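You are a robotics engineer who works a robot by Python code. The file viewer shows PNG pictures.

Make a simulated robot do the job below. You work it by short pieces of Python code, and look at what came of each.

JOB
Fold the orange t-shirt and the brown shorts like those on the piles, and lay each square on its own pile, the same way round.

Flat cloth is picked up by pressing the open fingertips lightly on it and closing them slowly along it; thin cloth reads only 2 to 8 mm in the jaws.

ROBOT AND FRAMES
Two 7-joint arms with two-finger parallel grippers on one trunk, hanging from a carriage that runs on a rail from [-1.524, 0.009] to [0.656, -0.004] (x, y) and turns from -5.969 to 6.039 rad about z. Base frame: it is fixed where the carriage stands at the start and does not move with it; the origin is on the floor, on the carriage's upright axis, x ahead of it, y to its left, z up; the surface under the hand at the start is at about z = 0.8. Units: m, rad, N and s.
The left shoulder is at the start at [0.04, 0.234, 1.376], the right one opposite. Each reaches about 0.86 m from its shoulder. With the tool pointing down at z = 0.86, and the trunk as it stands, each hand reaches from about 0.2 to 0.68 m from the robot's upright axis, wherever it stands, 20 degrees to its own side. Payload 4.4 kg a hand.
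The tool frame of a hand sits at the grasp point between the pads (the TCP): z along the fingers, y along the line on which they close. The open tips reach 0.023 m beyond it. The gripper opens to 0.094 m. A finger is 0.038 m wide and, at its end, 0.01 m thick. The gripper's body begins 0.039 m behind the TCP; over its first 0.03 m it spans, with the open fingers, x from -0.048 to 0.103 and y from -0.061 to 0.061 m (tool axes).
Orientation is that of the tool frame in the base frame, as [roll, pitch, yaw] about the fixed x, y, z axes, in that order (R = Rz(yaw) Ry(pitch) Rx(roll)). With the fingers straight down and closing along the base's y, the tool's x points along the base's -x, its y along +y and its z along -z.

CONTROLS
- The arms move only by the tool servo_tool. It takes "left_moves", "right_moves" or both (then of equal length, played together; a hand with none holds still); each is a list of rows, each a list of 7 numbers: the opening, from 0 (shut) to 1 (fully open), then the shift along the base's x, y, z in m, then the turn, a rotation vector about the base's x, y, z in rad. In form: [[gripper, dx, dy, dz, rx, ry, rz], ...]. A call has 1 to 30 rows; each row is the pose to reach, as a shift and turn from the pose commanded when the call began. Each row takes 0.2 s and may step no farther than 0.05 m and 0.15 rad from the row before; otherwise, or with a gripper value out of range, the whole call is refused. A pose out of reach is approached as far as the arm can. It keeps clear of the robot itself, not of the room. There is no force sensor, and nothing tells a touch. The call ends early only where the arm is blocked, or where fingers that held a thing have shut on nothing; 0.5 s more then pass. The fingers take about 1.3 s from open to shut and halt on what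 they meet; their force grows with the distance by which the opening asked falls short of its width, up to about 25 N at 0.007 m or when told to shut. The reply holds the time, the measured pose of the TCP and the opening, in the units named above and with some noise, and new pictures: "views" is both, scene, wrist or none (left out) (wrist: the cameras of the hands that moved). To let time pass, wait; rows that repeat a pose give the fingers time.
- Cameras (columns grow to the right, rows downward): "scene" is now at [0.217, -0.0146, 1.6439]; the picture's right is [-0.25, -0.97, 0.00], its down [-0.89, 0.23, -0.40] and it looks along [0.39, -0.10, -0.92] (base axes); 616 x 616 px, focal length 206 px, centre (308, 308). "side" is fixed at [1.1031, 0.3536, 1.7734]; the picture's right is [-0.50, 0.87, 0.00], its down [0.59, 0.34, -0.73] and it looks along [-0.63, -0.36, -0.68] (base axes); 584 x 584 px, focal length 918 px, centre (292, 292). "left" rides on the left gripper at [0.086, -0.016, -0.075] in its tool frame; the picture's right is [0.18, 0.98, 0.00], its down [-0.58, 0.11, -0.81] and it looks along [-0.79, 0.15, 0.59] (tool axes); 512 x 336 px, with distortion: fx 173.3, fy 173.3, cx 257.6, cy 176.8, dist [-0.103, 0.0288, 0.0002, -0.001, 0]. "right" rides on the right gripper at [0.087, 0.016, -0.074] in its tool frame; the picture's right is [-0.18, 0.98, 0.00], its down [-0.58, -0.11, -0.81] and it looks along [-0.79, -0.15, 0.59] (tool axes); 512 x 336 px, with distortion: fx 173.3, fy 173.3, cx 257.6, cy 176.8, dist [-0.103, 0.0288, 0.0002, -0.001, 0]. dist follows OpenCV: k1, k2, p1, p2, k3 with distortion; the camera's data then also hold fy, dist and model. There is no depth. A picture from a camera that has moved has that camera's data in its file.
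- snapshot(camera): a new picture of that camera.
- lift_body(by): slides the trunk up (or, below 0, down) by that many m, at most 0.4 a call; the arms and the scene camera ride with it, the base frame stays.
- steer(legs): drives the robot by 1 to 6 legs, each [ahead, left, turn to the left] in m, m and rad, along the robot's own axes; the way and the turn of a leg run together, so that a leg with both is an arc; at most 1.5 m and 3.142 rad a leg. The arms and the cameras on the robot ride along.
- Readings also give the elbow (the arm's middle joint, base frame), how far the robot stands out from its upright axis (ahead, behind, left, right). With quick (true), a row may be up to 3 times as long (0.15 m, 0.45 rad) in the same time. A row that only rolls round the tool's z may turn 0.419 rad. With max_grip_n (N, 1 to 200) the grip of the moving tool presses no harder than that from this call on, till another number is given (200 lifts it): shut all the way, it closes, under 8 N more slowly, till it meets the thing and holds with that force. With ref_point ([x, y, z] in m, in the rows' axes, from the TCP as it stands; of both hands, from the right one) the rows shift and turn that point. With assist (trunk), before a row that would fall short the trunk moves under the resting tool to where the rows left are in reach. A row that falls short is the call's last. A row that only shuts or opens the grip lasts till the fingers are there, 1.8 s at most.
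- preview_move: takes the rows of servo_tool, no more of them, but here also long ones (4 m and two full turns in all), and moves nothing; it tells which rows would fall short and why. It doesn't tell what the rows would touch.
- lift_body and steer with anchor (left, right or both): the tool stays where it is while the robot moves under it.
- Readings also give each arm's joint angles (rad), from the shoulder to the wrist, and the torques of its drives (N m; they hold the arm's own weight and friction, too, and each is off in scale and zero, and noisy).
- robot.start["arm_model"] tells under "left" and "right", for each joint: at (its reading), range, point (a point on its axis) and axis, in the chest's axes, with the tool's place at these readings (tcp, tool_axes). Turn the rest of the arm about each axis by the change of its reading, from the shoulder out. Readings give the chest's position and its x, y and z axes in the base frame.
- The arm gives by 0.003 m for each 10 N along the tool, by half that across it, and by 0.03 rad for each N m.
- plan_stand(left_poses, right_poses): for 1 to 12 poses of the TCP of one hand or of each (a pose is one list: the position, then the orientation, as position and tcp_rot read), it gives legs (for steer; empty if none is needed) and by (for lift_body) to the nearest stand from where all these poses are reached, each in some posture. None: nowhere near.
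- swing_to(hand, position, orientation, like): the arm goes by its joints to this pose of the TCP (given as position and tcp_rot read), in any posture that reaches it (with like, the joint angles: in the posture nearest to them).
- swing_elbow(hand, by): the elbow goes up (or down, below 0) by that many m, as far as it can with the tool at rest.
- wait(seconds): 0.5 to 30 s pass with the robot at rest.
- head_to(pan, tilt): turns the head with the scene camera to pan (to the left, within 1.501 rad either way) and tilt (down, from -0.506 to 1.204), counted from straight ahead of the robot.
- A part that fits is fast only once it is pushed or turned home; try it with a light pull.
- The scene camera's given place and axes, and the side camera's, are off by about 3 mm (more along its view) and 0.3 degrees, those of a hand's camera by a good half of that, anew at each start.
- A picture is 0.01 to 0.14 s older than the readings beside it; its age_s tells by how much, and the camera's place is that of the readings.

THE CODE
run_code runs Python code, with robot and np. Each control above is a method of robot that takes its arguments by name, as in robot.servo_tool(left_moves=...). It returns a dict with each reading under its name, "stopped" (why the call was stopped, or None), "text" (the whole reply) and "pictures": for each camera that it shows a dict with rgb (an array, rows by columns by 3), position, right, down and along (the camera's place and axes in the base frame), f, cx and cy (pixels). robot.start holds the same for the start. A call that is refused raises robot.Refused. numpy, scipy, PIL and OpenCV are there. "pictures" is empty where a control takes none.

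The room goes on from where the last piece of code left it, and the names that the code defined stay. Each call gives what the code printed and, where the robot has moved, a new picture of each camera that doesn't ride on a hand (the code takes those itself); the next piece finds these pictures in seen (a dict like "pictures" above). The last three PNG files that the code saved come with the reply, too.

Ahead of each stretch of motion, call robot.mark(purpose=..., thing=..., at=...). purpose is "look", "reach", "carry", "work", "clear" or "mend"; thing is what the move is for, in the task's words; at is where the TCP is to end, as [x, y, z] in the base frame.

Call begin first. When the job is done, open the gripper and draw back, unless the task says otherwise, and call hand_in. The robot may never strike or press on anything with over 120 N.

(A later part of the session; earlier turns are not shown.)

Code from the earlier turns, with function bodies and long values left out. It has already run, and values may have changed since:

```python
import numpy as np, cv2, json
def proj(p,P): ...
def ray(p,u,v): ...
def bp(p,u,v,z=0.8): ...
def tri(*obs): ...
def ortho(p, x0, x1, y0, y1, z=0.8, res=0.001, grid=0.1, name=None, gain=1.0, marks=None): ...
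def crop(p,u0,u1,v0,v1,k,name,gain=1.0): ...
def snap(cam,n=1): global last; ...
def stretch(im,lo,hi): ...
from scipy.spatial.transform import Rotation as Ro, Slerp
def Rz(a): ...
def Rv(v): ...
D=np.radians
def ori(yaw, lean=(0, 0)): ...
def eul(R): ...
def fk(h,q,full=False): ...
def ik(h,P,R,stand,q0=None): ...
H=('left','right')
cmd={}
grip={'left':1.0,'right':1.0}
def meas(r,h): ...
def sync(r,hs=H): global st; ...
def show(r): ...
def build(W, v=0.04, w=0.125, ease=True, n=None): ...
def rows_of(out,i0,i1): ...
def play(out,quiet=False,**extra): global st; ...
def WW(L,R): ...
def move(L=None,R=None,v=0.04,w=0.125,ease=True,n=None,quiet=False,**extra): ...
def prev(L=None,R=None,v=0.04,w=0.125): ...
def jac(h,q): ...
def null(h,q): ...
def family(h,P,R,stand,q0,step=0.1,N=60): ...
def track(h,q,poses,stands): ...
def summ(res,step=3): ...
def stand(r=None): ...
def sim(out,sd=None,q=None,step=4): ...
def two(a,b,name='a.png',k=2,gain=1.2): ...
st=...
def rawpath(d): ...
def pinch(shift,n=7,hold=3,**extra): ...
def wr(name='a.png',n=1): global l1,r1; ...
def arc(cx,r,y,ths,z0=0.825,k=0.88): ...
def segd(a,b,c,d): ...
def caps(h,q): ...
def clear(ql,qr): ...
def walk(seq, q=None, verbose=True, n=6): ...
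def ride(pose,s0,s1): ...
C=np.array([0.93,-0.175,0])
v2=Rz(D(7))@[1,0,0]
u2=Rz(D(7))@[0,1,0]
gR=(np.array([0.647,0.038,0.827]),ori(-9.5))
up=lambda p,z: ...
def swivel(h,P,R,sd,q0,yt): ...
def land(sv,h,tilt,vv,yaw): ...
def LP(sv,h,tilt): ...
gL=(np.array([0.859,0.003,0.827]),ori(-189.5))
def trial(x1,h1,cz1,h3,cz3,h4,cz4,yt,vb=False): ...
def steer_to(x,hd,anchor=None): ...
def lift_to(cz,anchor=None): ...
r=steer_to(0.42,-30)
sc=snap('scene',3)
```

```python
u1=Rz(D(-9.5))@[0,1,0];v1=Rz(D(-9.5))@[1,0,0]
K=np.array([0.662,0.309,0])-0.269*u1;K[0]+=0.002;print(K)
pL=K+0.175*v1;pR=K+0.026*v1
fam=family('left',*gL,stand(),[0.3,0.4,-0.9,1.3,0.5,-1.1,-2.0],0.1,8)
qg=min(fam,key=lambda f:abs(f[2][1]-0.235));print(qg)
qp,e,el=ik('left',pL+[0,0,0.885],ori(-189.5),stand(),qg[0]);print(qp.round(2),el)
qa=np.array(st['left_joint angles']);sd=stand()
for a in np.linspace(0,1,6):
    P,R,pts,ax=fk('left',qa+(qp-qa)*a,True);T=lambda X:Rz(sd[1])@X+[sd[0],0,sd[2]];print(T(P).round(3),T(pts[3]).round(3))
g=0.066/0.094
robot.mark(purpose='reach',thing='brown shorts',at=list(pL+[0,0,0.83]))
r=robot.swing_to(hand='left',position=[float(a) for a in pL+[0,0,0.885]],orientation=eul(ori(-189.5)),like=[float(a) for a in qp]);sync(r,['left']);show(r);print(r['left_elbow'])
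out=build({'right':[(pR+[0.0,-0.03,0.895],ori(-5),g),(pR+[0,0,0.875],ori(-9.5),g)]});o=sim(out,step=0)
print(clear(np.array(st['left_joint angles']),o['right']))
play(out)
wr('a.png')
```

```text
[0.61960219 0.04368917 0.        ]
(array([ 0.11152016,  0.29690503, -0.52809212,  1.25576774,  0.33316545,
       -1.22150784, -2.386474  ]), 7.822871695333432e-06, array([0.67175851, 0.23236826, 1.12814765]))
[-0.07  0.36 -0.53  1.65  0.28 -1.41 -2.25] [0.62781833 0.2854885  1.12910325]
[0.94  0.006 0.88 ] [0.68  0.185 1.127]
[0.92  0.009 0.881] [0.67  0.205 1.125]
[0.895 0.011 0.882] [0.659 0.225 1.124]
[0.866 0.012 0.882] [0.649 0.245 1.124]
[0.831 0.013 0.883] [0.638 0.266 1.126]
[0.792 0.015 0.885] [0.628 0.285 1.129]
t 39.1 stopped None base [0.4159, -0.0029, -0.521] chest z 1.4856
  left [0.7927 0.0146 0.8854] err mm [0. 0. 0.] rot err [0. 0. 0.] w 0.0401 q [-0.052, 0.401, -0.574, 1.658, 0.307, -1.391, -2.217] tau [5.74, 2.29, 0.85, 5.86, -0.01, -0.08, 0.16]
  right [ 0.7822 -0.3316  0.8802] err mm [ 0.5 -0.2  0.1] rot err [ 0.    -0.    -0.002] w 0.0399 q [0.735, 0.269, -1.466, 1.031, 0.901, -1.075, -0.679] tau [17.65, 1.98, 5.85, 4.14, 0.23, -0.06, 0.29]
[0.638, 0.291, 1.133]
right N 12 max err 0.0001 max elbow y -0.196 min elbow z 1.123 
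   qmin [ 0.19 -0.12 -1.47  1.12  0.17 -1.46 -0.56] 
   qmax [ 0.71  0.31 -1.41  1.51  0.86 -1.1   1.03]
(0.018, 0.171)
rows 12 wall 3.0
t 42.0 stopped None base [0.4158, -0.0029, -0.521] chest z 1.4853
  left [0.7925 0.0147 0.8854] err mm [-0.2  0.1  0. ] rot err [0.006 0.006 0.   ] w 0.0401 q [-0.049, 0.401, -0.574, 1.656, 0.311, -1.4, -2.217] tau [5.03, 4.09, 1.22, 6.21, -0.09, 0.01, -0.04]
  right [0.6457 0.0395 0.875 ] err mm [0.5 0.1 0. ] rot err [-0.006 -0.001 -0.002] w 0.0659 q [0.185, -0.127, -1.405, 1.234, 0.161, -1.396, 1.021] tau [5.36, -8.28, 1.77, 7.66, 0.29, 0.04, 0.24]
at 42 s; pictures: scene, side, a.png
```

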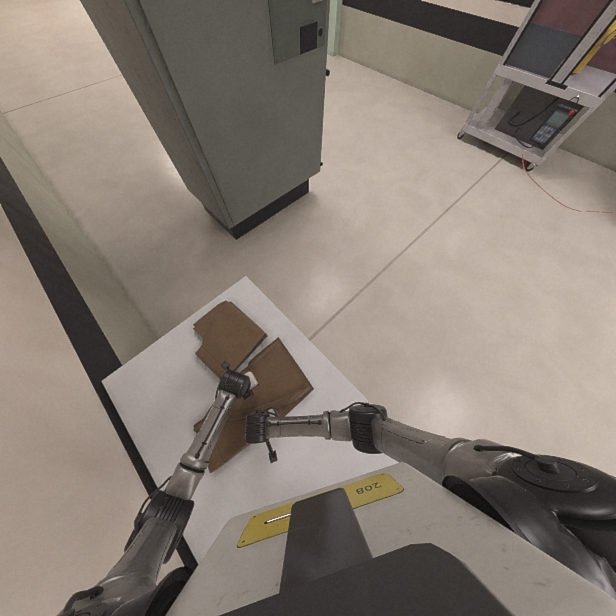

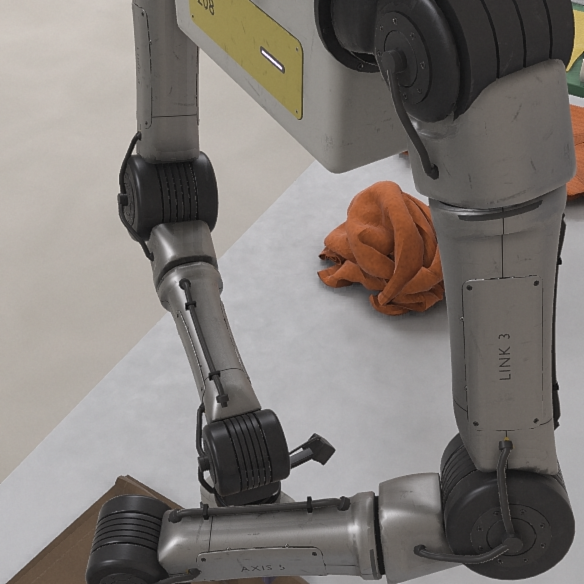

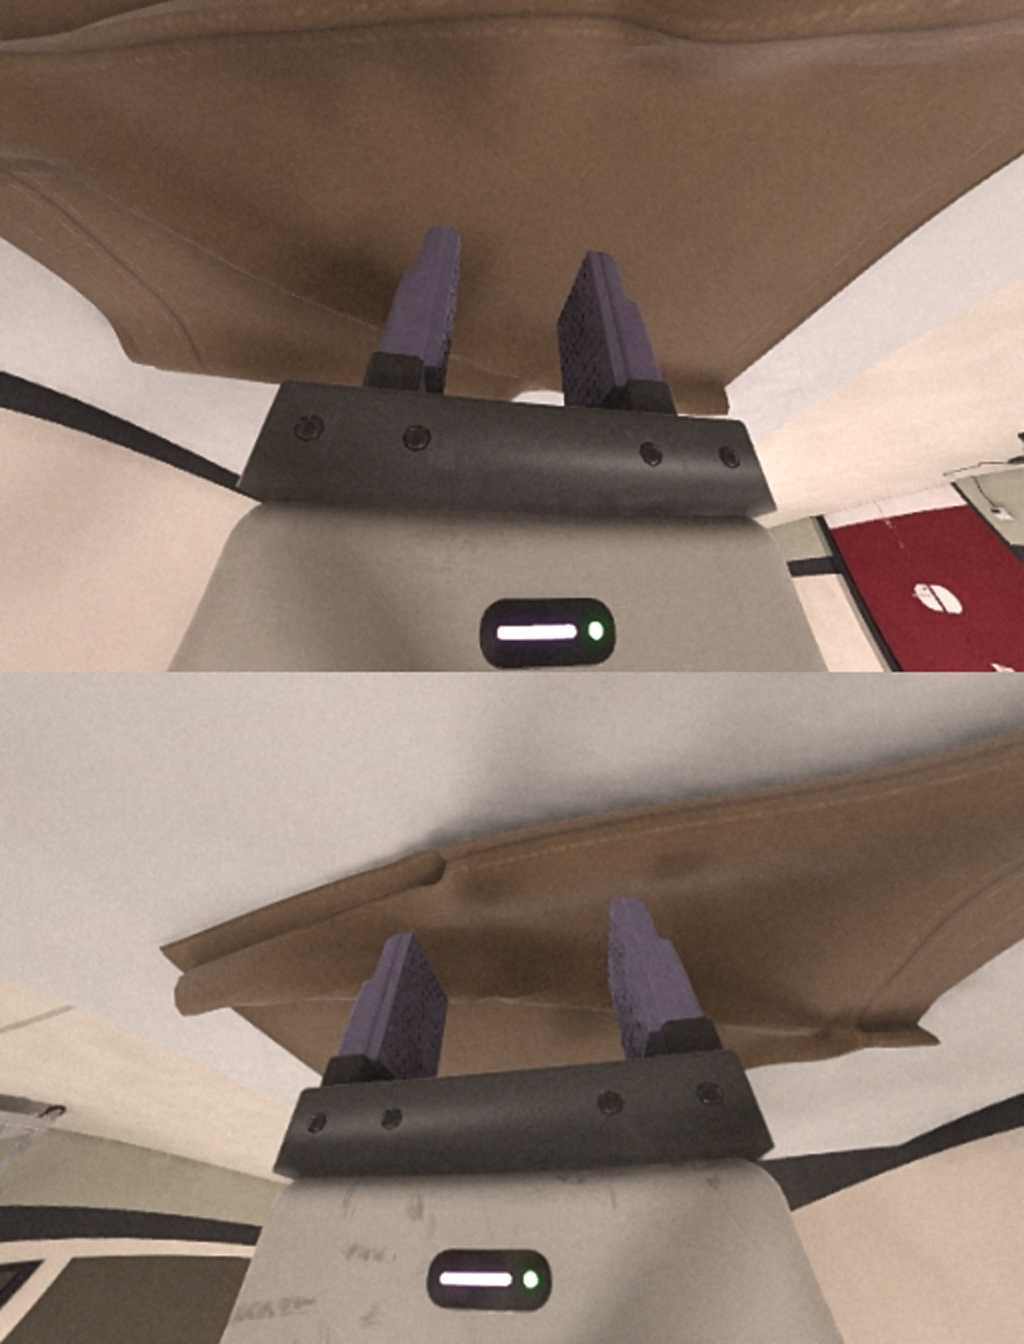

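```python
robot.mark(purpose='work',thing='brown shorts',at=list(K+0.243*v1+[0,0,0.828]))
pL=K+0.185*v1
move(L=[(pL+[0,0,0.845],ori(-189.5),g),(pL+[0,0,0.8285],)],R=[(pR+[0,0,0.84],),(pR+[0,0,0.8255],)],v=[0.022,0.008])
move(L=[(K+0.243*v1+[0,0,0.8285],)],v=0.012)
wr('a.png');sc=snap('scene',3);ortho(sc,0.5,1.25,-0.3,0.4,z=0.808,res=0.0007,name='b.png',gain=1.4,grid=0.05)
```

```text
rows 6 wall 4.9
t 43.2 stopped None base [0.4158, -0.0029, -0.521] chest z 1.4853
  left [0.8021 0.0133 0.8426] err mm [ 0.   0.1 14.1] rot err [ 0.002  0.004 -0.002] w 0.0656 q [-0.005, 0.367, -0.597, 1.473, 0.314, -1.274, -2.253] tau [5.72, 3.85, 0.33, 6.2, -0.09, 0.09, 0.18]
  right [0.6458 0.0397 0.8488] err mm [ 0.6  0.3 23.3] rot err [-0.004 -0.001  0.   ] w 0.0659 q [0.18, -0.155, -1.401, 1.117, 0.155, -1.304, 1.005] tau [6.14, -8.17, 1.93, 7.59, 0.28, -0.09, 0.28]
clock: 43.2
left_position: [0.8021, 0.0133, 0.8426]
left_tcp_rot: [-3.14, 0.004, -0.168]
left_gripper_width: 0.0656
left_joint angles: [-0.005, 0.367, -0.597, 1.473, 0.314, -1.274, -2.253]
left_joint torques: [5.72, 3.85, 0.33, 6.2, -0.09, 0.09, 0.18]
left_elbow: [0.646, 0.271, 1.129]
right_position: [0.6458, 0.0397, 0.8488]
right_tcp_rot: [-3.138, 0.002, 2.976]
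right_gripper_width: 0.0659
right_joint angles: [0.18, -0.155, -1.401, 1.117, 0.155, -1.304, 1.005]
right_joint torques: [6.14, -8.17, 1.93, 7.59, 0.28, -0.09, 0.28]
right_elbow: [0.438, -0.184, 1.127]
right hand out of reach, approached as far as the arm can: row 3 (row 3: the arm would meet the robot's body; short by 0.01 m and 0.0 rad)
left joints allow a turn about the tool's z of: [1.92, -1.396]
right joints allow a turn about the tool's z of: [0.0, -3.84]
trunk travel left (down, up): [-0.623, 0.147]
robot x, y, heading: [0.4158, -0.0029, -0.521]
stands out: [0.43, 0.09, 0.43, 0.3]
chest position: [0.4148, -0.0022, 1.4853]
chest axes: [[0.8671, -0.4981, 0.0], [0.4981, 0.8671, 0.0], [-0.0001, 0.0, 1.0]]
head pan, tilt: [-0.251, 1.161]
Traceback (most recent call last):
  File "code23", line 4, in <module>
    move(L=[(pL+[0,0,0.845],ori(-189.5),g),(pL+[0,0,0.8285],)],R=[(pR+[0,0,0.84],),(pR+[0,0,0.8255],)],v=[0.022,0.008])
    ~~~~^^^^^^^^^^^^^^^^^^^^^^^^^^^^^^^^^^^^^^^^^^^^^^^^^^^^^^^^^^^^^^^^^^^^^^^^^^^^^^^^^^^^^^^^^^^^^^^^^^^^^^^^^^^^^^^
  File "code5", line 72, in move
    return play(build(WW(L,R),v,w,ease,n),quiet,**extra)
  File "code5", line 64, in play
    print(r['text']);sync(r,list(out));raise RuntimeError('short')
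                                       ^^^^^^^^^^^^^^^^^^^^^^^^^^^
RuntimeError: short
at 43 s; pictures: scene, side
```

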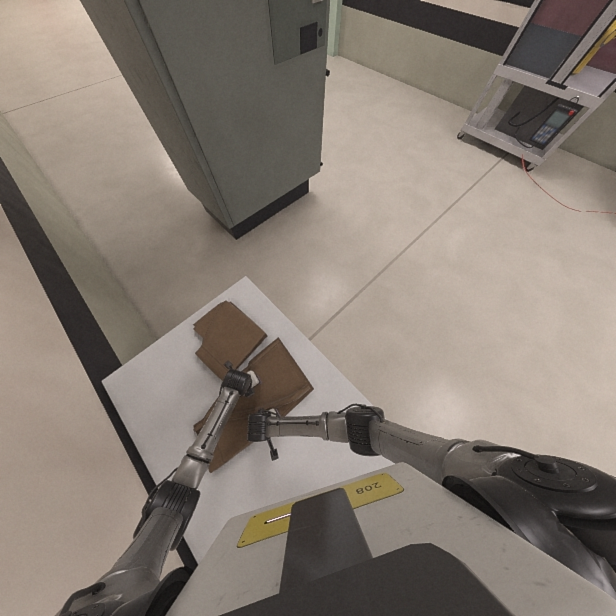

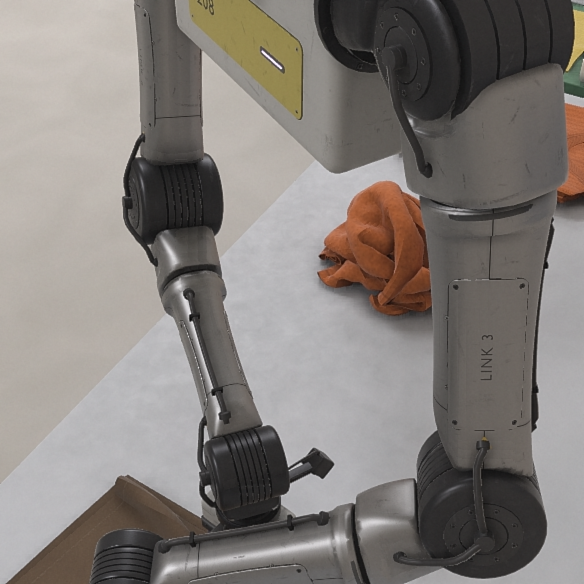

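```python
def pv(dl,dr,gl=None,gr=None):
    kw={}
    if dl is not None: kw['left_moves']=[[grip['left']]+list(map(float,x))+[0,0,0]*(len(x)==3) for x in dl]
    if dr is not None: kw['right_moves']=[[grip['right']]+list(map(float,x))+[0,0,0]*(len(x)==3) for x in dr]
    return robot.preview_move(**kw)['text']
print(1,pv(None,[[0,0,-0.024]]))
print(2,pv([[0.06,-0.01,0],[0.06,-0.01,0]],[[0,0,0],[0,0,-0.024]]))
print(3,pv(None,[[0,-0.03,0],[0,-0.03,-0.024]]))
print(4,pv(None,[[0,0,0.15]]))
print(5,pv(None,[[0,0.03,0.1]]))
print(6,pv(None,[[0,0.05,0.1]]))
print(7,pv(None,[[-0.03,0.0,0.0],[-0.03,0,-0.024]]))
```

```text
1 right hand would fall short: row 1 (row 1: the arm would meet the robot's body; short by 0.024 m and 0.0 rad; the last pose is in reach with the trunk moved by -0.05 m; with assist the robot looks for a place from which the rows are in reach)
2 right hand would fall short: row 2 (row 2: the arm would meet the robot's body; short by 0.024 m and 0.0 rad; the last pose is in reach with the trunk moved by -0.05 m; with assist the robot looks for a place from which the rows are in reach)
3 every row is in reach
4 every row is in reach
5 every row is in reach
6 every row is in reach
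7 every row is in reach
at 43 s; pictures: scene, side
```

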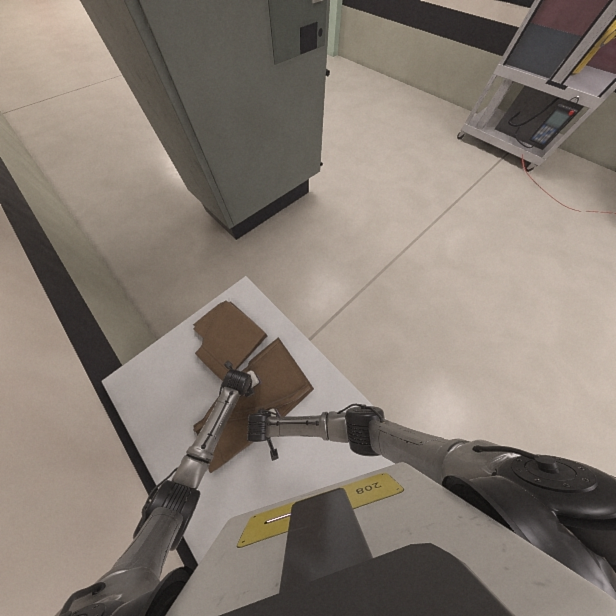

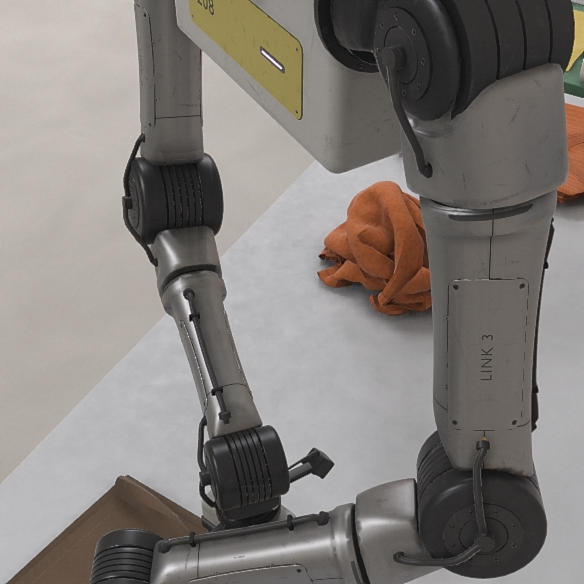

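```python
def walk(seq,q=None,verbose=True,n=6):
    q=q or {h:np.array(st[h+'_joint angles']) for h in H};q=dict(q);worst=[]
    for a,b in zip(seq[:-1],seq[1:]):
        em=0;ey=-1;cl=[1,1];q6=0;q2=9
        for t in np.linspace(0,1,n+1)[1:]:
            sd=np.array(a[2])*(1-t)+np.array(b[2])*t;els={}
            for i,h in enumerate(H):
                P=np.array(a[i][0])*(1-t)+np.array(b[i][0])*t
                R=Slerp([0,1],Ro.from_matrix([a[i][1],b[i][1]]))(t).as_matrix()
                q[h],e,el=ik(h,P,R,sd,q[h]);em=max(em,e);ey=max(ey,el[1]);els[h]=el;q6=max(q6,abs(q[h][5]));q2=min(q2,q[h][1])
            cl=np.minimum(cl,clear(q['left'],q['right']))
        if verbose: print(b[3],'err',round(em,3),'elbow y',round(ey,2),'clear',cl,'q6',round(q6,2),'q2',round(q2,2),'\n     L',q['left'].round(2),els['left'].round(2),'R',q['right'].round(2),els['right'].round(2))
        worst.append((em,ey,cl[0],cl[1],q6,q2))
    return q,np.array(worst)
gL=(K+0.243*v1+[0,0,0.828],ori(-189.5));gR=(pR+[0,0,0.826],ori(-9.5))
def trial(x1,h1,cz1,h3,cz3,h4,cz4,vb=False,sh=0.265):
    s0=stand();s1=(x1,D(h1),cz1);s3=(0.656,D(h3),cz3);s4=(0.656,D(h4),cz4)
    z=0.26-(cz3-cz1)
    q,w1=walk([(cmd['left'],cmd['right'],s0,''),(cmd['left'],cmd['right'],s1,'anch'),(gL,gR,s1,'grasp'),(up(gL,z),up(gR,z),s1,'lift')],None,vb,n=2)
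    q,w2=walk([(ride(up(gL,z),s1,s3),ride(up(gR,z),s1,s3),s3,''),(*LP(sh,0.25,0),s3,'hang'),(*LP(0.10,0.12,0),s3,'mid'),(*LP(0.10,0.12,0),s4,'sink'),(*LP(0.025,0.018,40),s4,'end'),(*LP(-0.02,0.06,40),s4,'out')],q,vb,n=3)
    w=np.vstack([w1,w2]);print((x1,h1,cz1,h3,cz3,h4,cz4),'err',w[:,0].max().round(3),'ey',w[:,1].max().round(2),'cl',w[:,2].min(),w[:,3].min(),'\n    q6',w[:,4].round(2),'q2',w[:,5].round(2))
for h1 in (-22,):
    for h3 in (-20,-12,-6):
        for cz3 in (1.54,1.6):
            trial(0.416,h1,1.485,h3,cz3,-40,1.42)
for h3 in (-20,-12): trial(0.416,-30,1.43,h3,1.55,-40,1.42)
```

```text
(0.416, -22, 1.485, -20, 1.54, -40, 1.42) err 0.0 ey 0.34 cl 0.013 0.116 
    q6 [1.32 1.28 1.88 1.88 1.75 1.8  1.94 1.92] q2 [-0.12 -0.11 -0.04 -0.18 -0.05 -0.05  0.04  0.02]
(0.416, -22, 1.485, -20, 1.6, -40, 1.42) err 0.0 ey 0.34 cl 0.013 0.157 
    q6 [1.32 1.28 1.71 1.7  1.58 1.8  1.94 1.92] q2 [-0.12 -0.11 -0.04 -0.17 -0.05 -0.04  0.04  0.03]
(0.416, -22, 1.485, -12, 1.54, -40, 1.42) err 0.0 ey 0.33 cl 0.013 0.116 
    q6 [1.32 1.28 1.88 1.89 1.77 1.8  1.93 1.92] q2 [-0.12 -0.11 -0.04 -0.11  0.01 -0.05  0.04  0.03]
(0.416, -22, 1.485, -12, 1.6, -40, 1.42) err 0.0 ey 0.32 cl 0.013 0.157 
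    q6 [1.32 1.28 1.71 1.71 1.59 1.8  1.93 1.92] q2 [-0.12 -0.11 -0.04 -0.1  -0.07 -0.05  0.04  0.03]
(0.416, -22, 1.485, -6, 1.54, -40, 1.42) err 0.0 ey 0.33 cl 0.013 0.116 
    q6 [1.32 1.28 1.88 1.89 1.78 1.8  1.93 1.92] q2 [-0.12 -0.11 -0.04 -0.06 -0.09 -0.05  0.04  0.03]
(0.416, -22, 1.485, -6, 1.6, -40, 1.42) err 0.0 ey 0.32 cl 0.013 0.157 
    q6 [1.32 1.28 1.71 1.72 1.6  1.8  1.93 1.92] q2 [-0.12 -0.11 -0.04 -0.04 -0.21 -0.05  0.04  0.03]
(0.416, -30, 1.43, -20, 1.55, -40, 1.42) err 0.0 ey 0.34 cl 0.022 0.116 
    q6 [1.49 1.46 1.84 1.84 1.73 1.8  1.93 1.92] q2 [-0.12 -0.11 -0.1  -0.18 -0.05 -0.05  0.04  0.03]
(0.416, -30, 1.43, -12, 1.55, -40, 1.42) err 0.0 ey 0.35 cl 0.022 0.116 
    q6 [1.49 1.46 1.84 1.85 1.74 1.8  1.93 1.92] q2 [-0.12 -0.11 -0.1  -0.11  0.01 -0.05  0.04  0.03]
at 43 s; pictures: none, as the robot has not moved
```

```python
robot.mark(purpose='reach',thing='brown shorts',at=list(pR+[0,0,0.8255]))
lift_to(1.435,anchor='both')
grip['left']=g
L=[(pL+[0,0,0.8285],ori(-189.5),g)];R=[(pR+[0,0,0.8255],ori(-9.5),g)]
prev(L,R,v=0.01)
robot.mark(purpose='work',thing='brown shorts',at=list(K+0.243*v1+[0,0,0.828]))
move(L,R,v=0.009)
move(L=[(K+0.243*v1+[0,0,0.8285],)],v=0.012)
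wr('a.png');sc=snap('scene',3);ortho(sc,0.5,1.25,-0.3,0.4,z=0.808,res=0.0007,name='b.png',gain=1.4,grid=0.05)
```

```text
t 44.5 stopped None base [0.4158, -0.0029, -0.521] chest z 1.435
  left [0.8014 0.0135 0.8426] err mm [0. 0. 0.] rot err [0. 0. 0.] w 0.0656 q [-0.033, 0.405, -0.565, 1.665, 0.325, -1.422, -2.225] tau [6.01, 3.25, 1.23, 5.93, -0.06, 0.03, 0.06]
  right [0.6456 0.0393 0.8491] err mm [0. 0. 0.] rot err [0. 0. 0.] w 0.0659 q [0.19, -0.108, -1.405, 1.332, 0.169, -1.475, 1.031] tau [6.07, -8.57, 1.84, 7.2, 0.3, 0.02, 0.32]
elbows [0.645, 0.289, 1.083] [0.433, -0.201, 1.074]
N 4 every row is in reach
rows 5 wall 24.1
t 46.0 stopped None base [0.4158, -0.0029, -0.521] chest z 1.4354
  left [0.8026 0.0126 0.8288] err mm [ 0.5 -0.6  0.3] rot err [ 0.002  0.004 -0.002] w 0.0657 q [-0.024, 0.394, -0.574, 1.611, 0.323, -1.381, -2.234] tau [6.08, 4.25, 0.58, 5.53, -0.05, 0.1, 0.03]
  right [0.6453 0.0401 0.8281] err mm [0.1 0.7 2.6] rot err [0.011 0.001 0.   ] w 0.0658 q [0.183, -0.122, -1.4, 1.25, 0.171, -1.396, 1.014] tau [4.97, -6.06, 1.56, 5.43, 0.18, 0.22, 0.35]
rows 7 wall 37.4
t 47.7 stopped None base [0.4158, -0.0029, -0.521] chest z 1.4353
  left [0.8598 0.0028 0.8287] err mm [ 0.5 -0.8  0.2] rot err [-0.001  0.003  0.004] w 0.0656 q [0.099, 0.387, -0.562, 1.47, 0.394, -1.363, -2.304] tau [8.0, 5.0, 1.47, 6.05, -0.14, 0.14, 0.11]
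  right [0.6455 0.0402 0.8282] err mm [0.3 0.8 2.7] rot err [0.011 0.    0.   ] w 0.0658 q [0.183, -0.122, -1.4, 1.251, 0.171, -1.396, 1.016] tau [4.58, -6.38, 1.51, 5.08, 0.25, 0.21, 0.26]
at 48 s; pictures: scene, side, a.png, b.png
```

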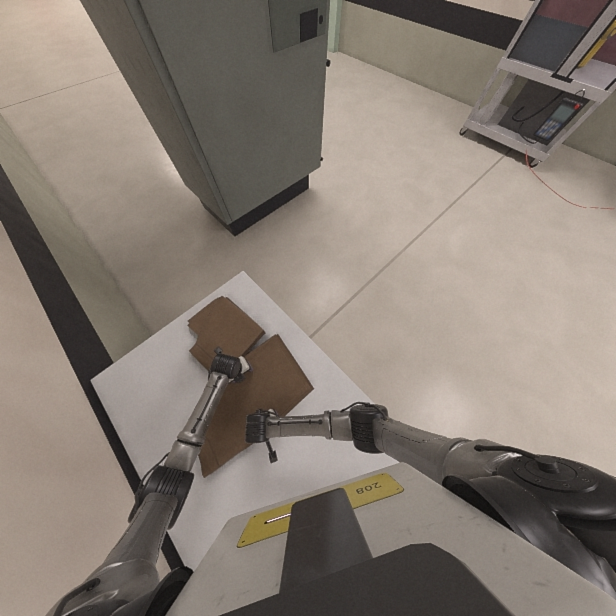

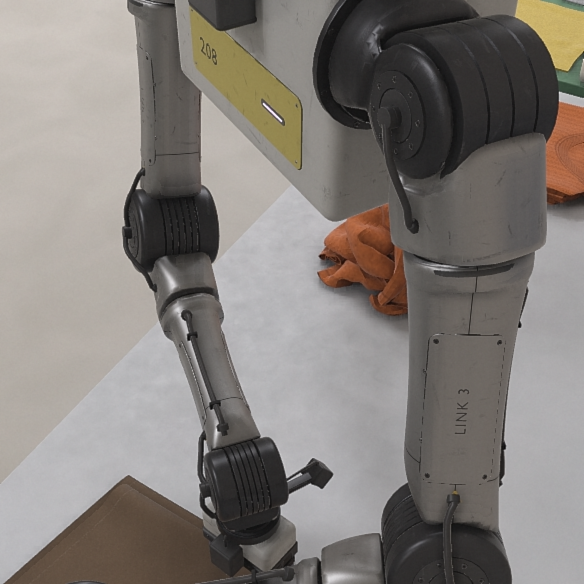

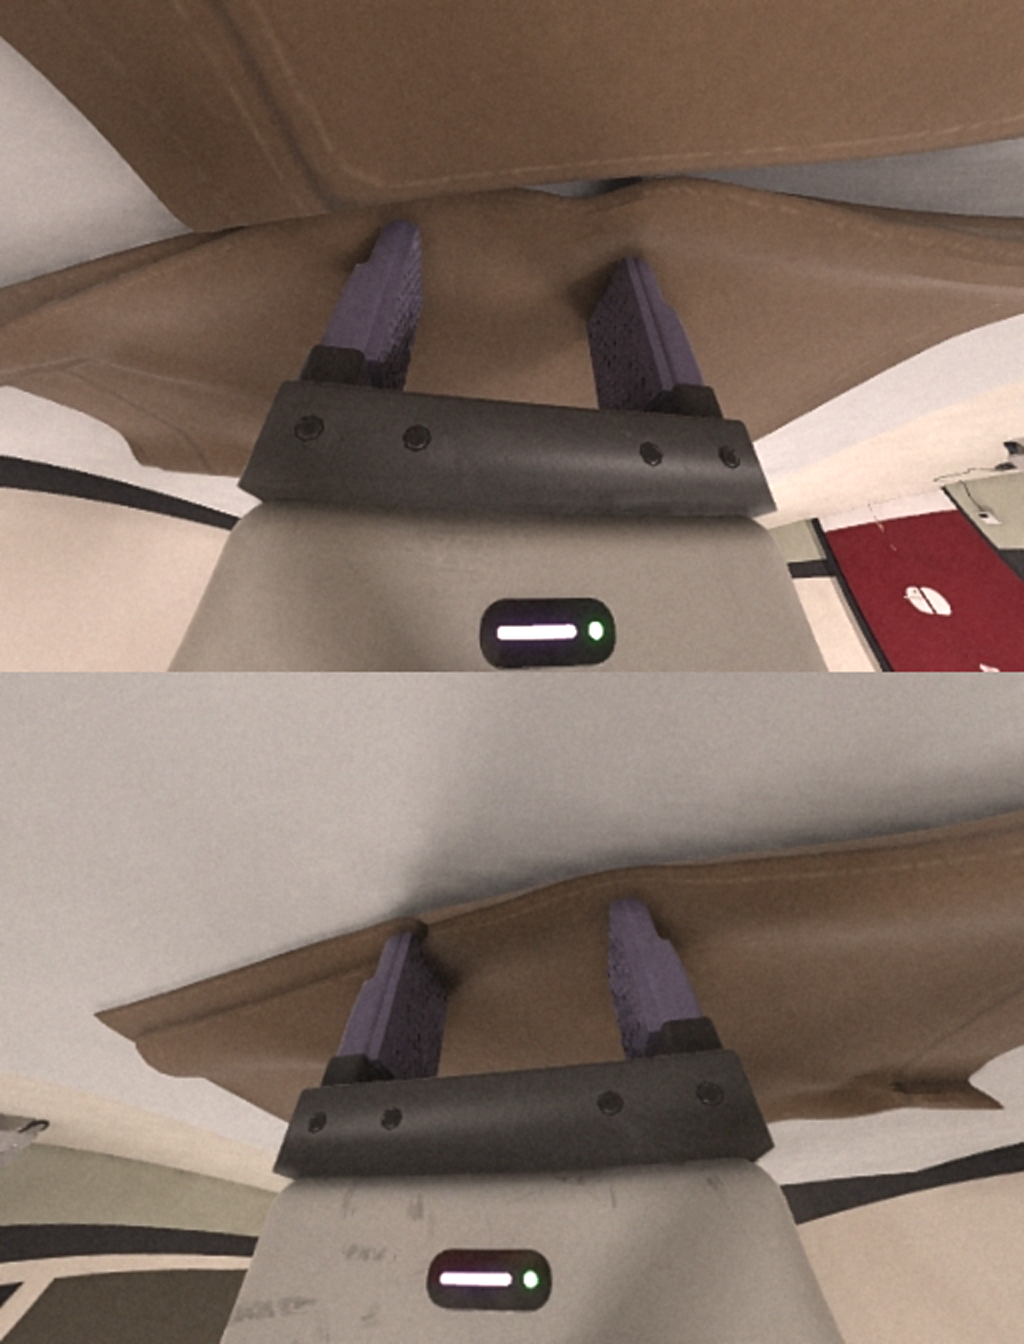

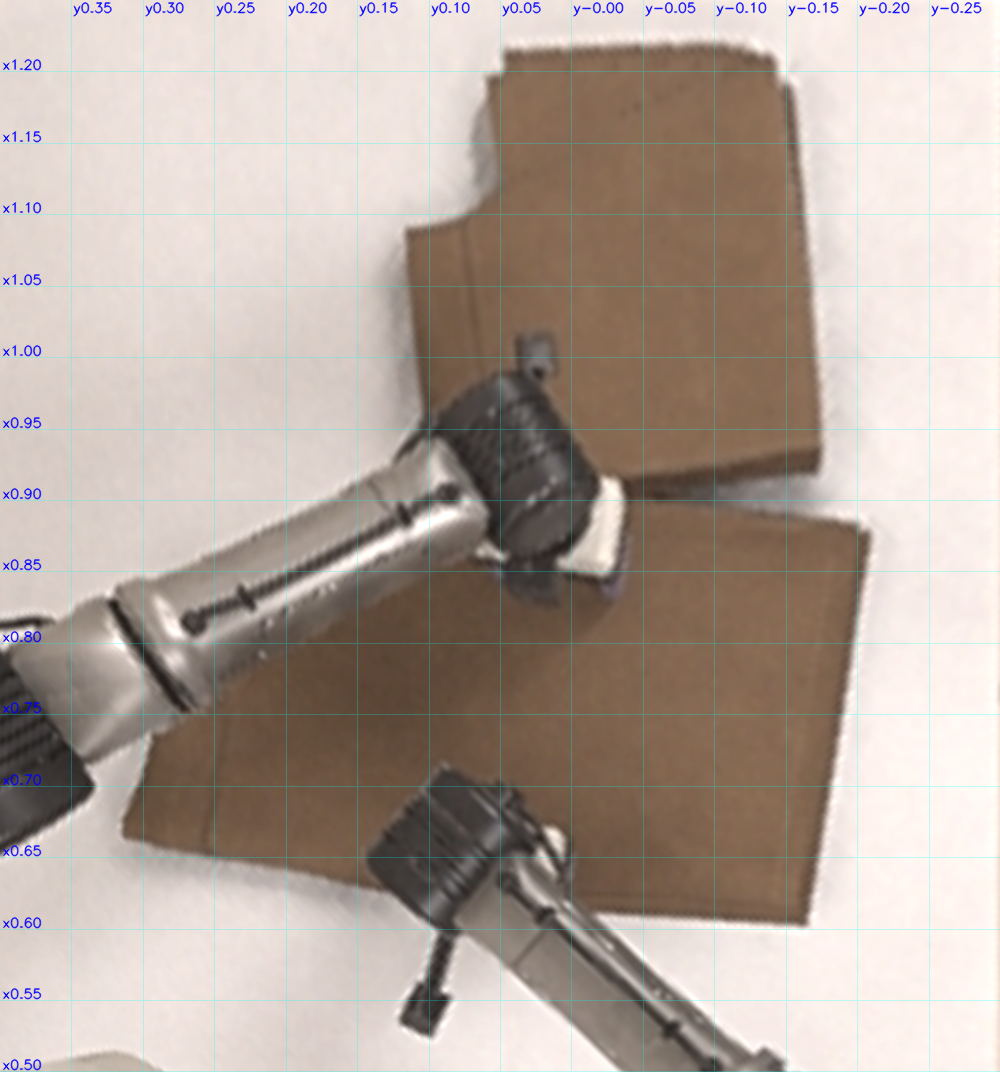

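```python
robot.mark(purpose='work',thing='brown shorts',at=list(K+0.233*v1+[0,0,0.87]))
move(L=[(K+0.233*v1+[0,0,0.8255],)],v=0.005,quiet=True)
pinch({'left':[0,0,0.0005],'right':[0,0,0.0005]},n=8,hold=3)
wr('a.png')
move(L=[(cmd['left'][0]+[0,0,0.07],)],R=[(cmd['right'][0]+[0,0,0.07],)],v=0.025)
wr('b.png')
```

```text
rows 11 wall 140.0
t 58.0 stopped None base [0.4158, -0.0029, -0.521] chest z 1.4359
  left [0.8509 0.0055 0.8283] err mm [1.5 0.3 2.3] rot err [ 0.003 -0.003  0.007] w 0.0117 q [0.073, 0.384, -0.555, 1.494, 0.37, -1.365, -2.292] tau [6.32, 4.4, 0.56, 4.99, -0.14, 0.09, 0.04]
  right [0.6467 0.0416 0.829 ] err mm [1.5 2.2 3. ] rot err [ 0.009  0.001 -0.002] w 0.011 q [0.182, -0.126, -1.398, 1.246, 0.166, -1.398, 1.016] tau [4.43, -4.9, 1.51, 4.71, 0.25, -0.38, 0.31]
rows 5 wall 23.4
t 59.4 stopped None base [0.4158, -0.0029, -0.521] chest z 1.4352
  left [0.8493 0.005  0.8957] err mm [-0.1 -0.2 -0.3] rot err [ 0.004 -0.001  0.007] w 0.0116 q [0.066, 0.445, -0.534, 1.728, 0.414, -1.553, -2.231] tau [8.74, 4.59, 1.69, 6.59, -0.05, -0.01, 0.04]
  right [0.6451 0.0394 0.8956] err mm [-0.1  0.  -0.4] rot err [ 0.002  0.005 -0.002] w 0.0106 q [0.199, -0.091, -1.393, 1.492, 0.185, -1.618, 1.045] tau [6.31, -8.9, 2.55, 8.0, 0.36, 0.04, 0.23]
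at 59 s; pictures: scene, side, a.png, b.png
```

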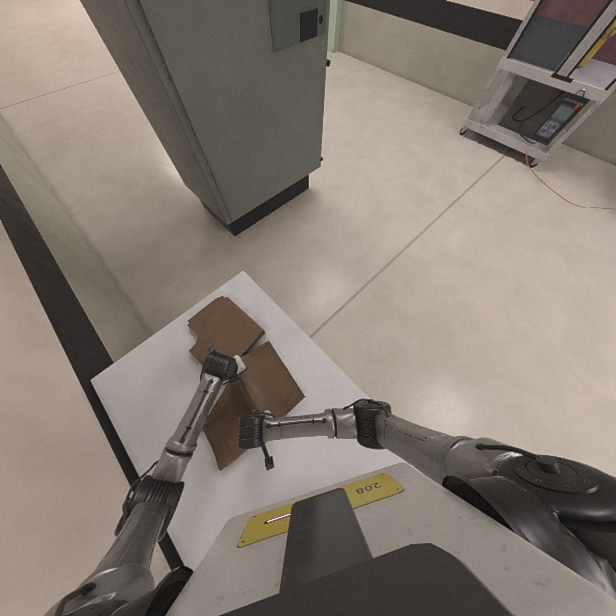

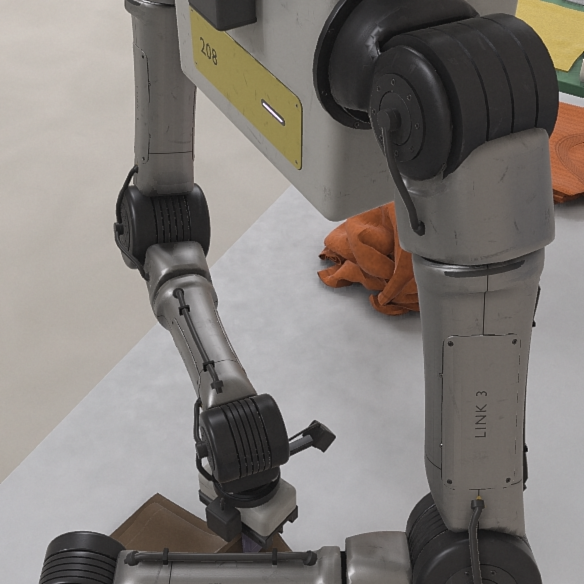

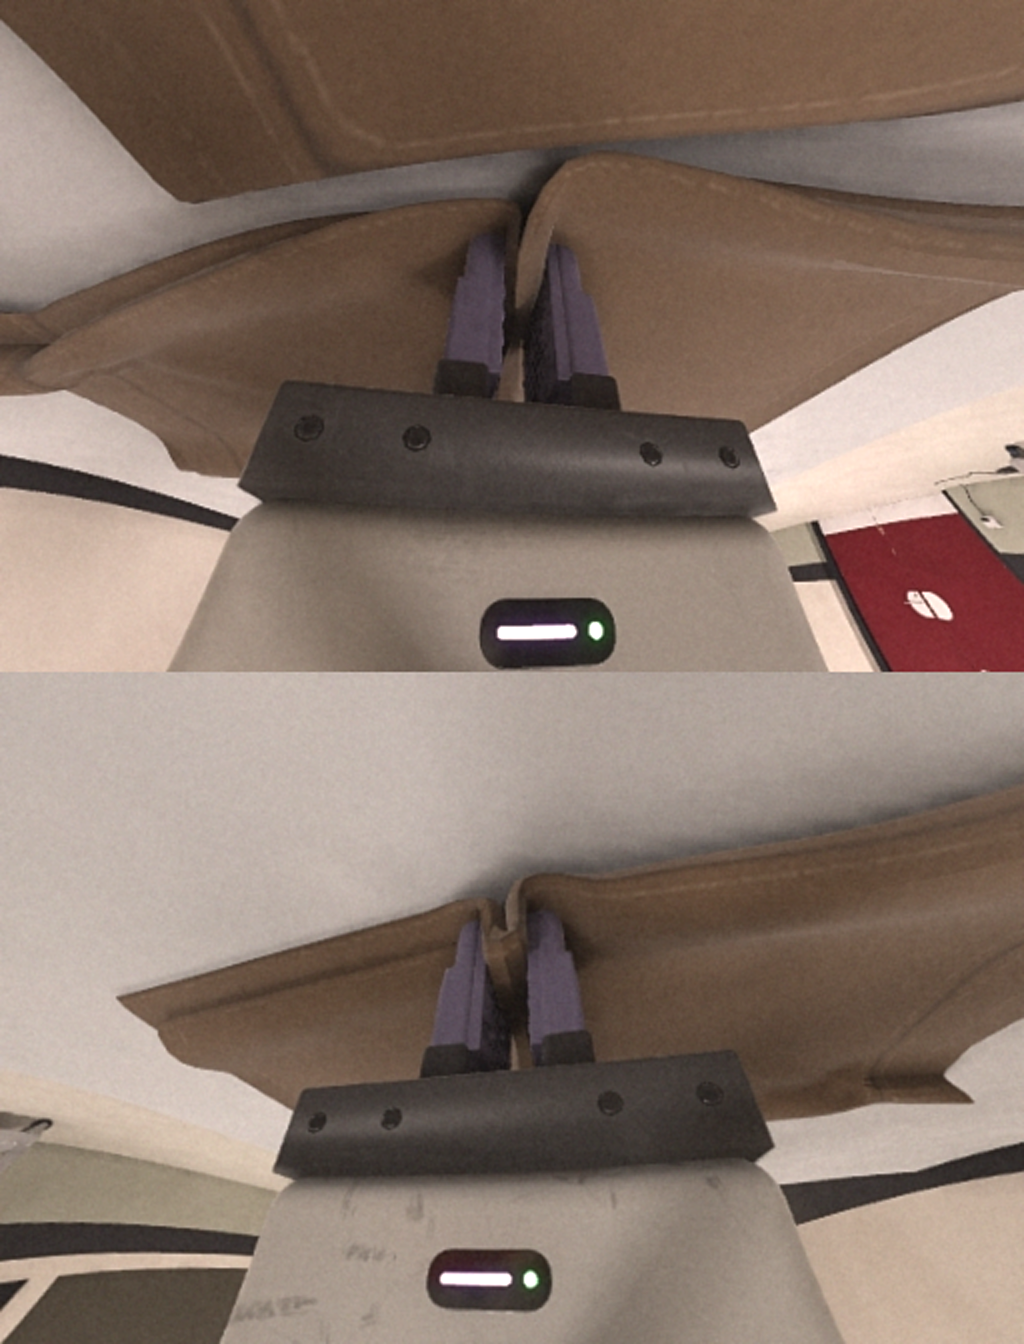

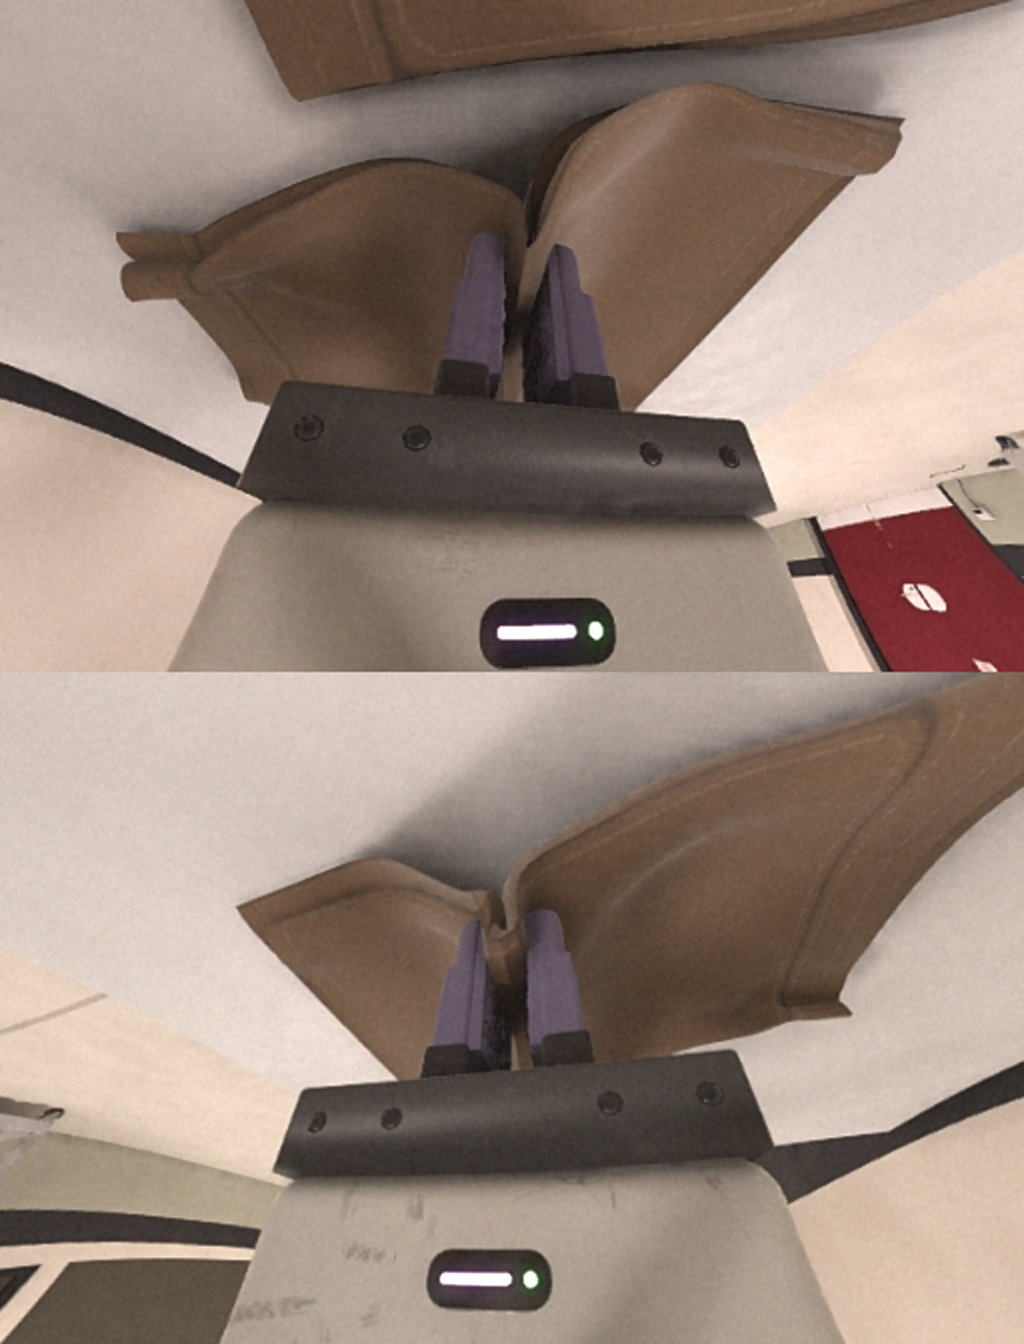

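```python
robot.mark(purpose='carry',thing='brown shorts',at=[0.93,0.11,1.115])
lift_to(1.435+0.215)
wr('a.png')
s0=stand();s3=(0.656,D(-13.3),s0[2])
print(ride(cmd['left'],s0,s3)[0],ride(cmd['right'],s0,s3)[0],LP(0.27,0.26,0)[1][0])
```

```text
t 62.4 stopped None base [0.4158, -0.0029, -0.521] chest z 1.6327
  left [0.8495 0.0047 1.0928] err mm [0. 0. 0.] rot err [0. 0. 0.] w 0.0114 q [0.061, 0.435, -0.522, 1.724, 0.405, -1.557, -2.243] tau [7.8, 5.21, 2.16, 6.99, -0.03, -0.08, 0.08]
  right [0.645  0.0398 1.0925] err mm [0. 0. 0.] rot err [0. 0. 0.] w 0.0106 q [0.197, -0.091, -1.391, 1.491, 0.183, -1.614, 1.044] tau [6.11, -8.14, 2.57, 8.42, 0.35, -0.14, 0.35]
elbows [0.68, 0.282, 1.289] [0.432, -0.208, 1.271]
[1.0703912  0.12805355 1.0928    ] [0.8643655  0.10344322 1.0925    ] [0.92687166 0.09664354 1.111     ]
at 62 s; pictures: scene, side, a.png
```

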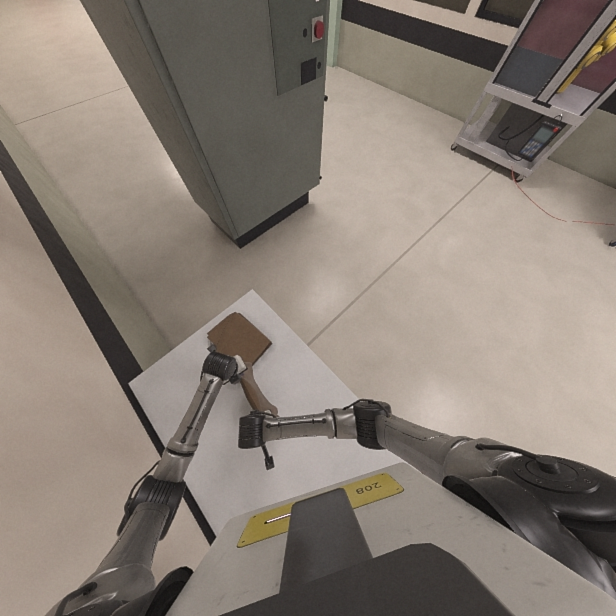

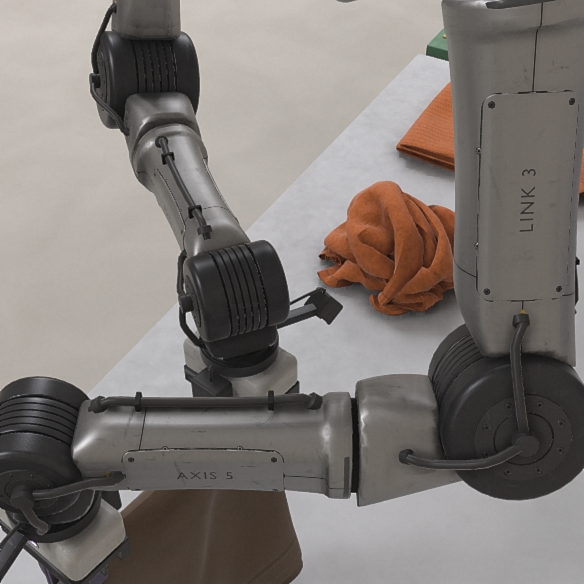

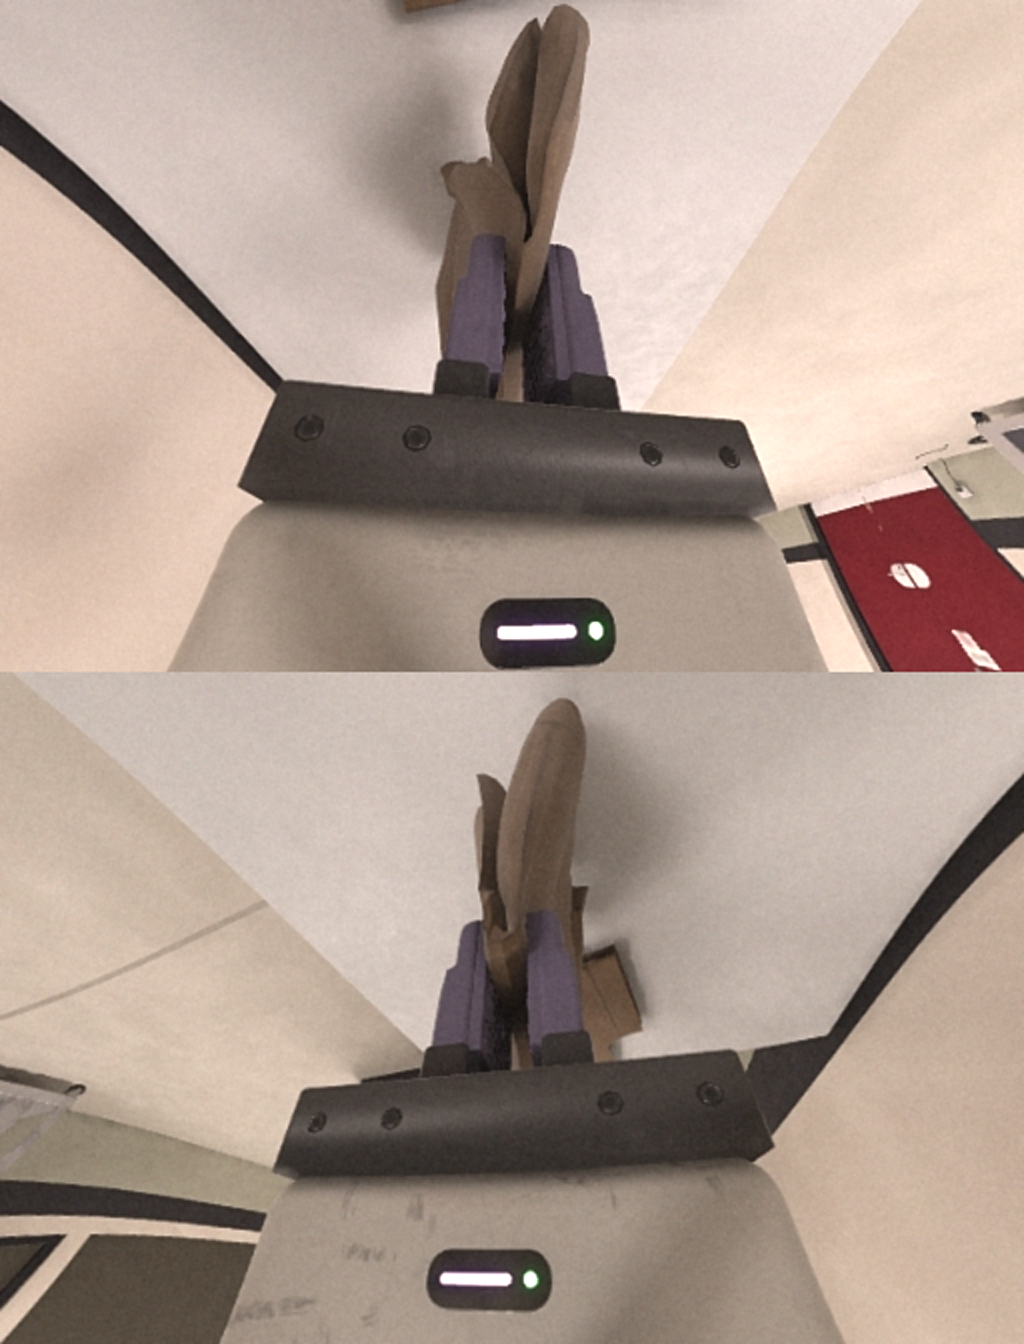

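```python
C=np.array([0.929,-0.174,0])
def LP(sv,h,tilt): return land(sv,h,tilt,0.027+0.207,180),land(sv,h,tilt,0.027,0)
tL,tR=LP(0.28,0.268,0)
s0=stand();s3=(0.654,D(-13.5),s0[2])
bL=ride(tL,s3,s0);bR=ride(tR,s3,s0);print(bL[0],bR[0])
q,w=walk([(cmd['left'],cmd['right'],s0,''),(bL,bR,s0,'pre')])
s4=(0.654,D(-40),1.43);s35=(0.654,D(-40),s0[2])
q,w=walk([(tL,tR,s3,''),(*LP(0.21,0.18,0),s3,'touch'),(*LP(0.14,0.15,0),s3,'mid'),(*LP(0.14,0.15,0),s35,'turn'),(*LP(0.08,0.105,0),s35,'mid2'),(*LP(0.08,0.105,0),s4,'sink'),(*LP(0.025,0.018,45),s4,'end'),(*LP(-0.02,0.06,45),s4,'out')],q,n=3)
robot.mark(purpose='carry',thing='brown shorts',at=list(tR[0]))
move([bL],[bR],v=0.025)
steer_to(0.656,-13.5)
wr('a.png')
```

```text
[ 0.90707849 -0.00612332  1.119     ] [0.70282927 0.02751085 1.119     ]
pre err 0.0 elbow y 0.28 clear [0.049 0.163] q6 1.65 q2 -0.15 
     L [ 0.19  0.43 -0.5   1.64  0.47 -1.61 -2.31] [0.72 0.26 1.3 ] R [ 0.29 -0.15 -1.32  1.44  0.25 -1.65  0.98] [ 0.47 -0.21  1.28]
touch err 0.0 elbow y 0.31 clear [0.048 0.167] q6 1.58 q2 -0.1 
     L [ 0.29  0.23 -0.59  1.24  0.36 -1.37 -2.32] [0.89 0.26 1.29] R [ 0.28 -0.02 -1.3   1.3   0.27 -1.41  0.89] [ 0.76 -0.23  1.28]
mid err 0.0 elbow y 0.23 clear [0.051 0.178] q6 1.38 q2 0.02 
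     L [ 0.4   0.06 -0.64  0.93  0.3  -1.24 -2.3 ] [0.91 0.18 1.3 ] R [ 0.29  0.1  -1.27  1.31  0.32 -1.31  0.82] [ 0.75 -0.27  1.28]
turn err 0.0 elbow y 0.23 clear [0.064 0.157] q6 1.3 q2 -0.19 
     L [ 0.04  0.41 -0.37  1.36  0.42 -1.27 -2.07] [0.96 0.23 1.29] R [ 0.34 -0.19 -1.46  1.01  0.33 -1.25  0.53] [ 0.69 -0.21  1.29]
mid2 err 0.0 elbow y 0.21 clear [0.079 0.157] q6 1.23 q2 -0.19 
     L [ 0.21  0.27 -0.43  1.01  0.36 -1.13 -2.1 ] [0.97 0.15 1.28] R [ 0.38 -0.19 -1.43  0.8   0.4  -1.08  0.4 ] [ 0.7  -0.22  1.3 ]
sink err 0.0 elbow y 0.22 clear [0.082 0.166] q6 1.74 q2 -0.07 
     L [ 0.14  0.43 -0.34  1.76  0.45 -1.74 -1.93] [0.99 0.22 1.09] R [ 0.47 -0.01 -1.36  1.62  0.46 -1.72  0.58] [ 0.69 -0.29  1.1 ]
end err 0.0 elbow y 0.16 clear [0.087 0.18 ] q6 1.92 q2 0.01 
     L [ 0.68  0.01 -0.71  0.47  0.19 -1.81 -1.95] [ 1.02 -0.02  1.15] R [ 0.43  0.07 -1.04  1.09  1.23 -1.34 -0.17] [ 0.67 -0.31  1.1 ]
out err 0.0 elbow y -0.03 clear [0.087 0.184] q6 1.85 q2 -0.06 
     L [ 0.79 -0.06 -0.7   0.38  0.2  -1.85 -1.96] [ 1.02 -0.06  1.19] R [ 0.48  0.14 -1.    1.2   1.27 -1.44 -0.13] [ 0.66 -0.35  1.11]
rows 5 wall 14.7
t 63.7 stopped None base [0.4158, -0.0029, -0.521] chest z 1.6333
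  left [ 0.9081 -0.0059  1.1196] err mm [1.  0.2 0.6] rot err [ 0.004 -0.001  0.002] w 0.0114 q [0.195, 0.44, -0.503, 1.637, 0.476, -1.602, -2.299] tau [10.81, 4.92, 1.93, 6.53, -0.1, -0.08, 0.06]
  right [0.7033 0.0273 1.1196] err mm [ 0.5 -0.2  0.6] rot err [-0.002 -0.002 -0.004] w 0.0106 q [0.314, -0.15, -1.347, 1.433, 0.272, -1.646, 1.009] tau [8.4, -9.52, 3.34, 8.03, 0.23, -0.13, 0.29]
t 66.7 stopped None base [0.6497, -0.0084, -0.232] chest z 1.6327
  left [1.1227 0.1316 1.1195] err mm [0. 0. 0.] rot err [0. 0. 0.] w 0.0112 q [0.194, 0.442, -0.503, 1.642, 0.476, -1.604, -2.297] tau [11.33, 5.32, 2.38, 6.09, 0.02, -0.03, 0.12]
  right [0.9174 0.1055 1.1194] err mm [0. 0. 0.] rot err [0. 0. 0.] w 0.0102 q [0.468, -0.127, -1.525, 1.435, 0.459, -1.585, 1.173] tau [10.25, -8.51, 4.99, 7.17, 0.36, -0.03, 0.25]
elbows [0.868, 0.335, 1.299] [0.814, -0.204, 1.305]
at 67 s; pictures: scene, side, a.png
```

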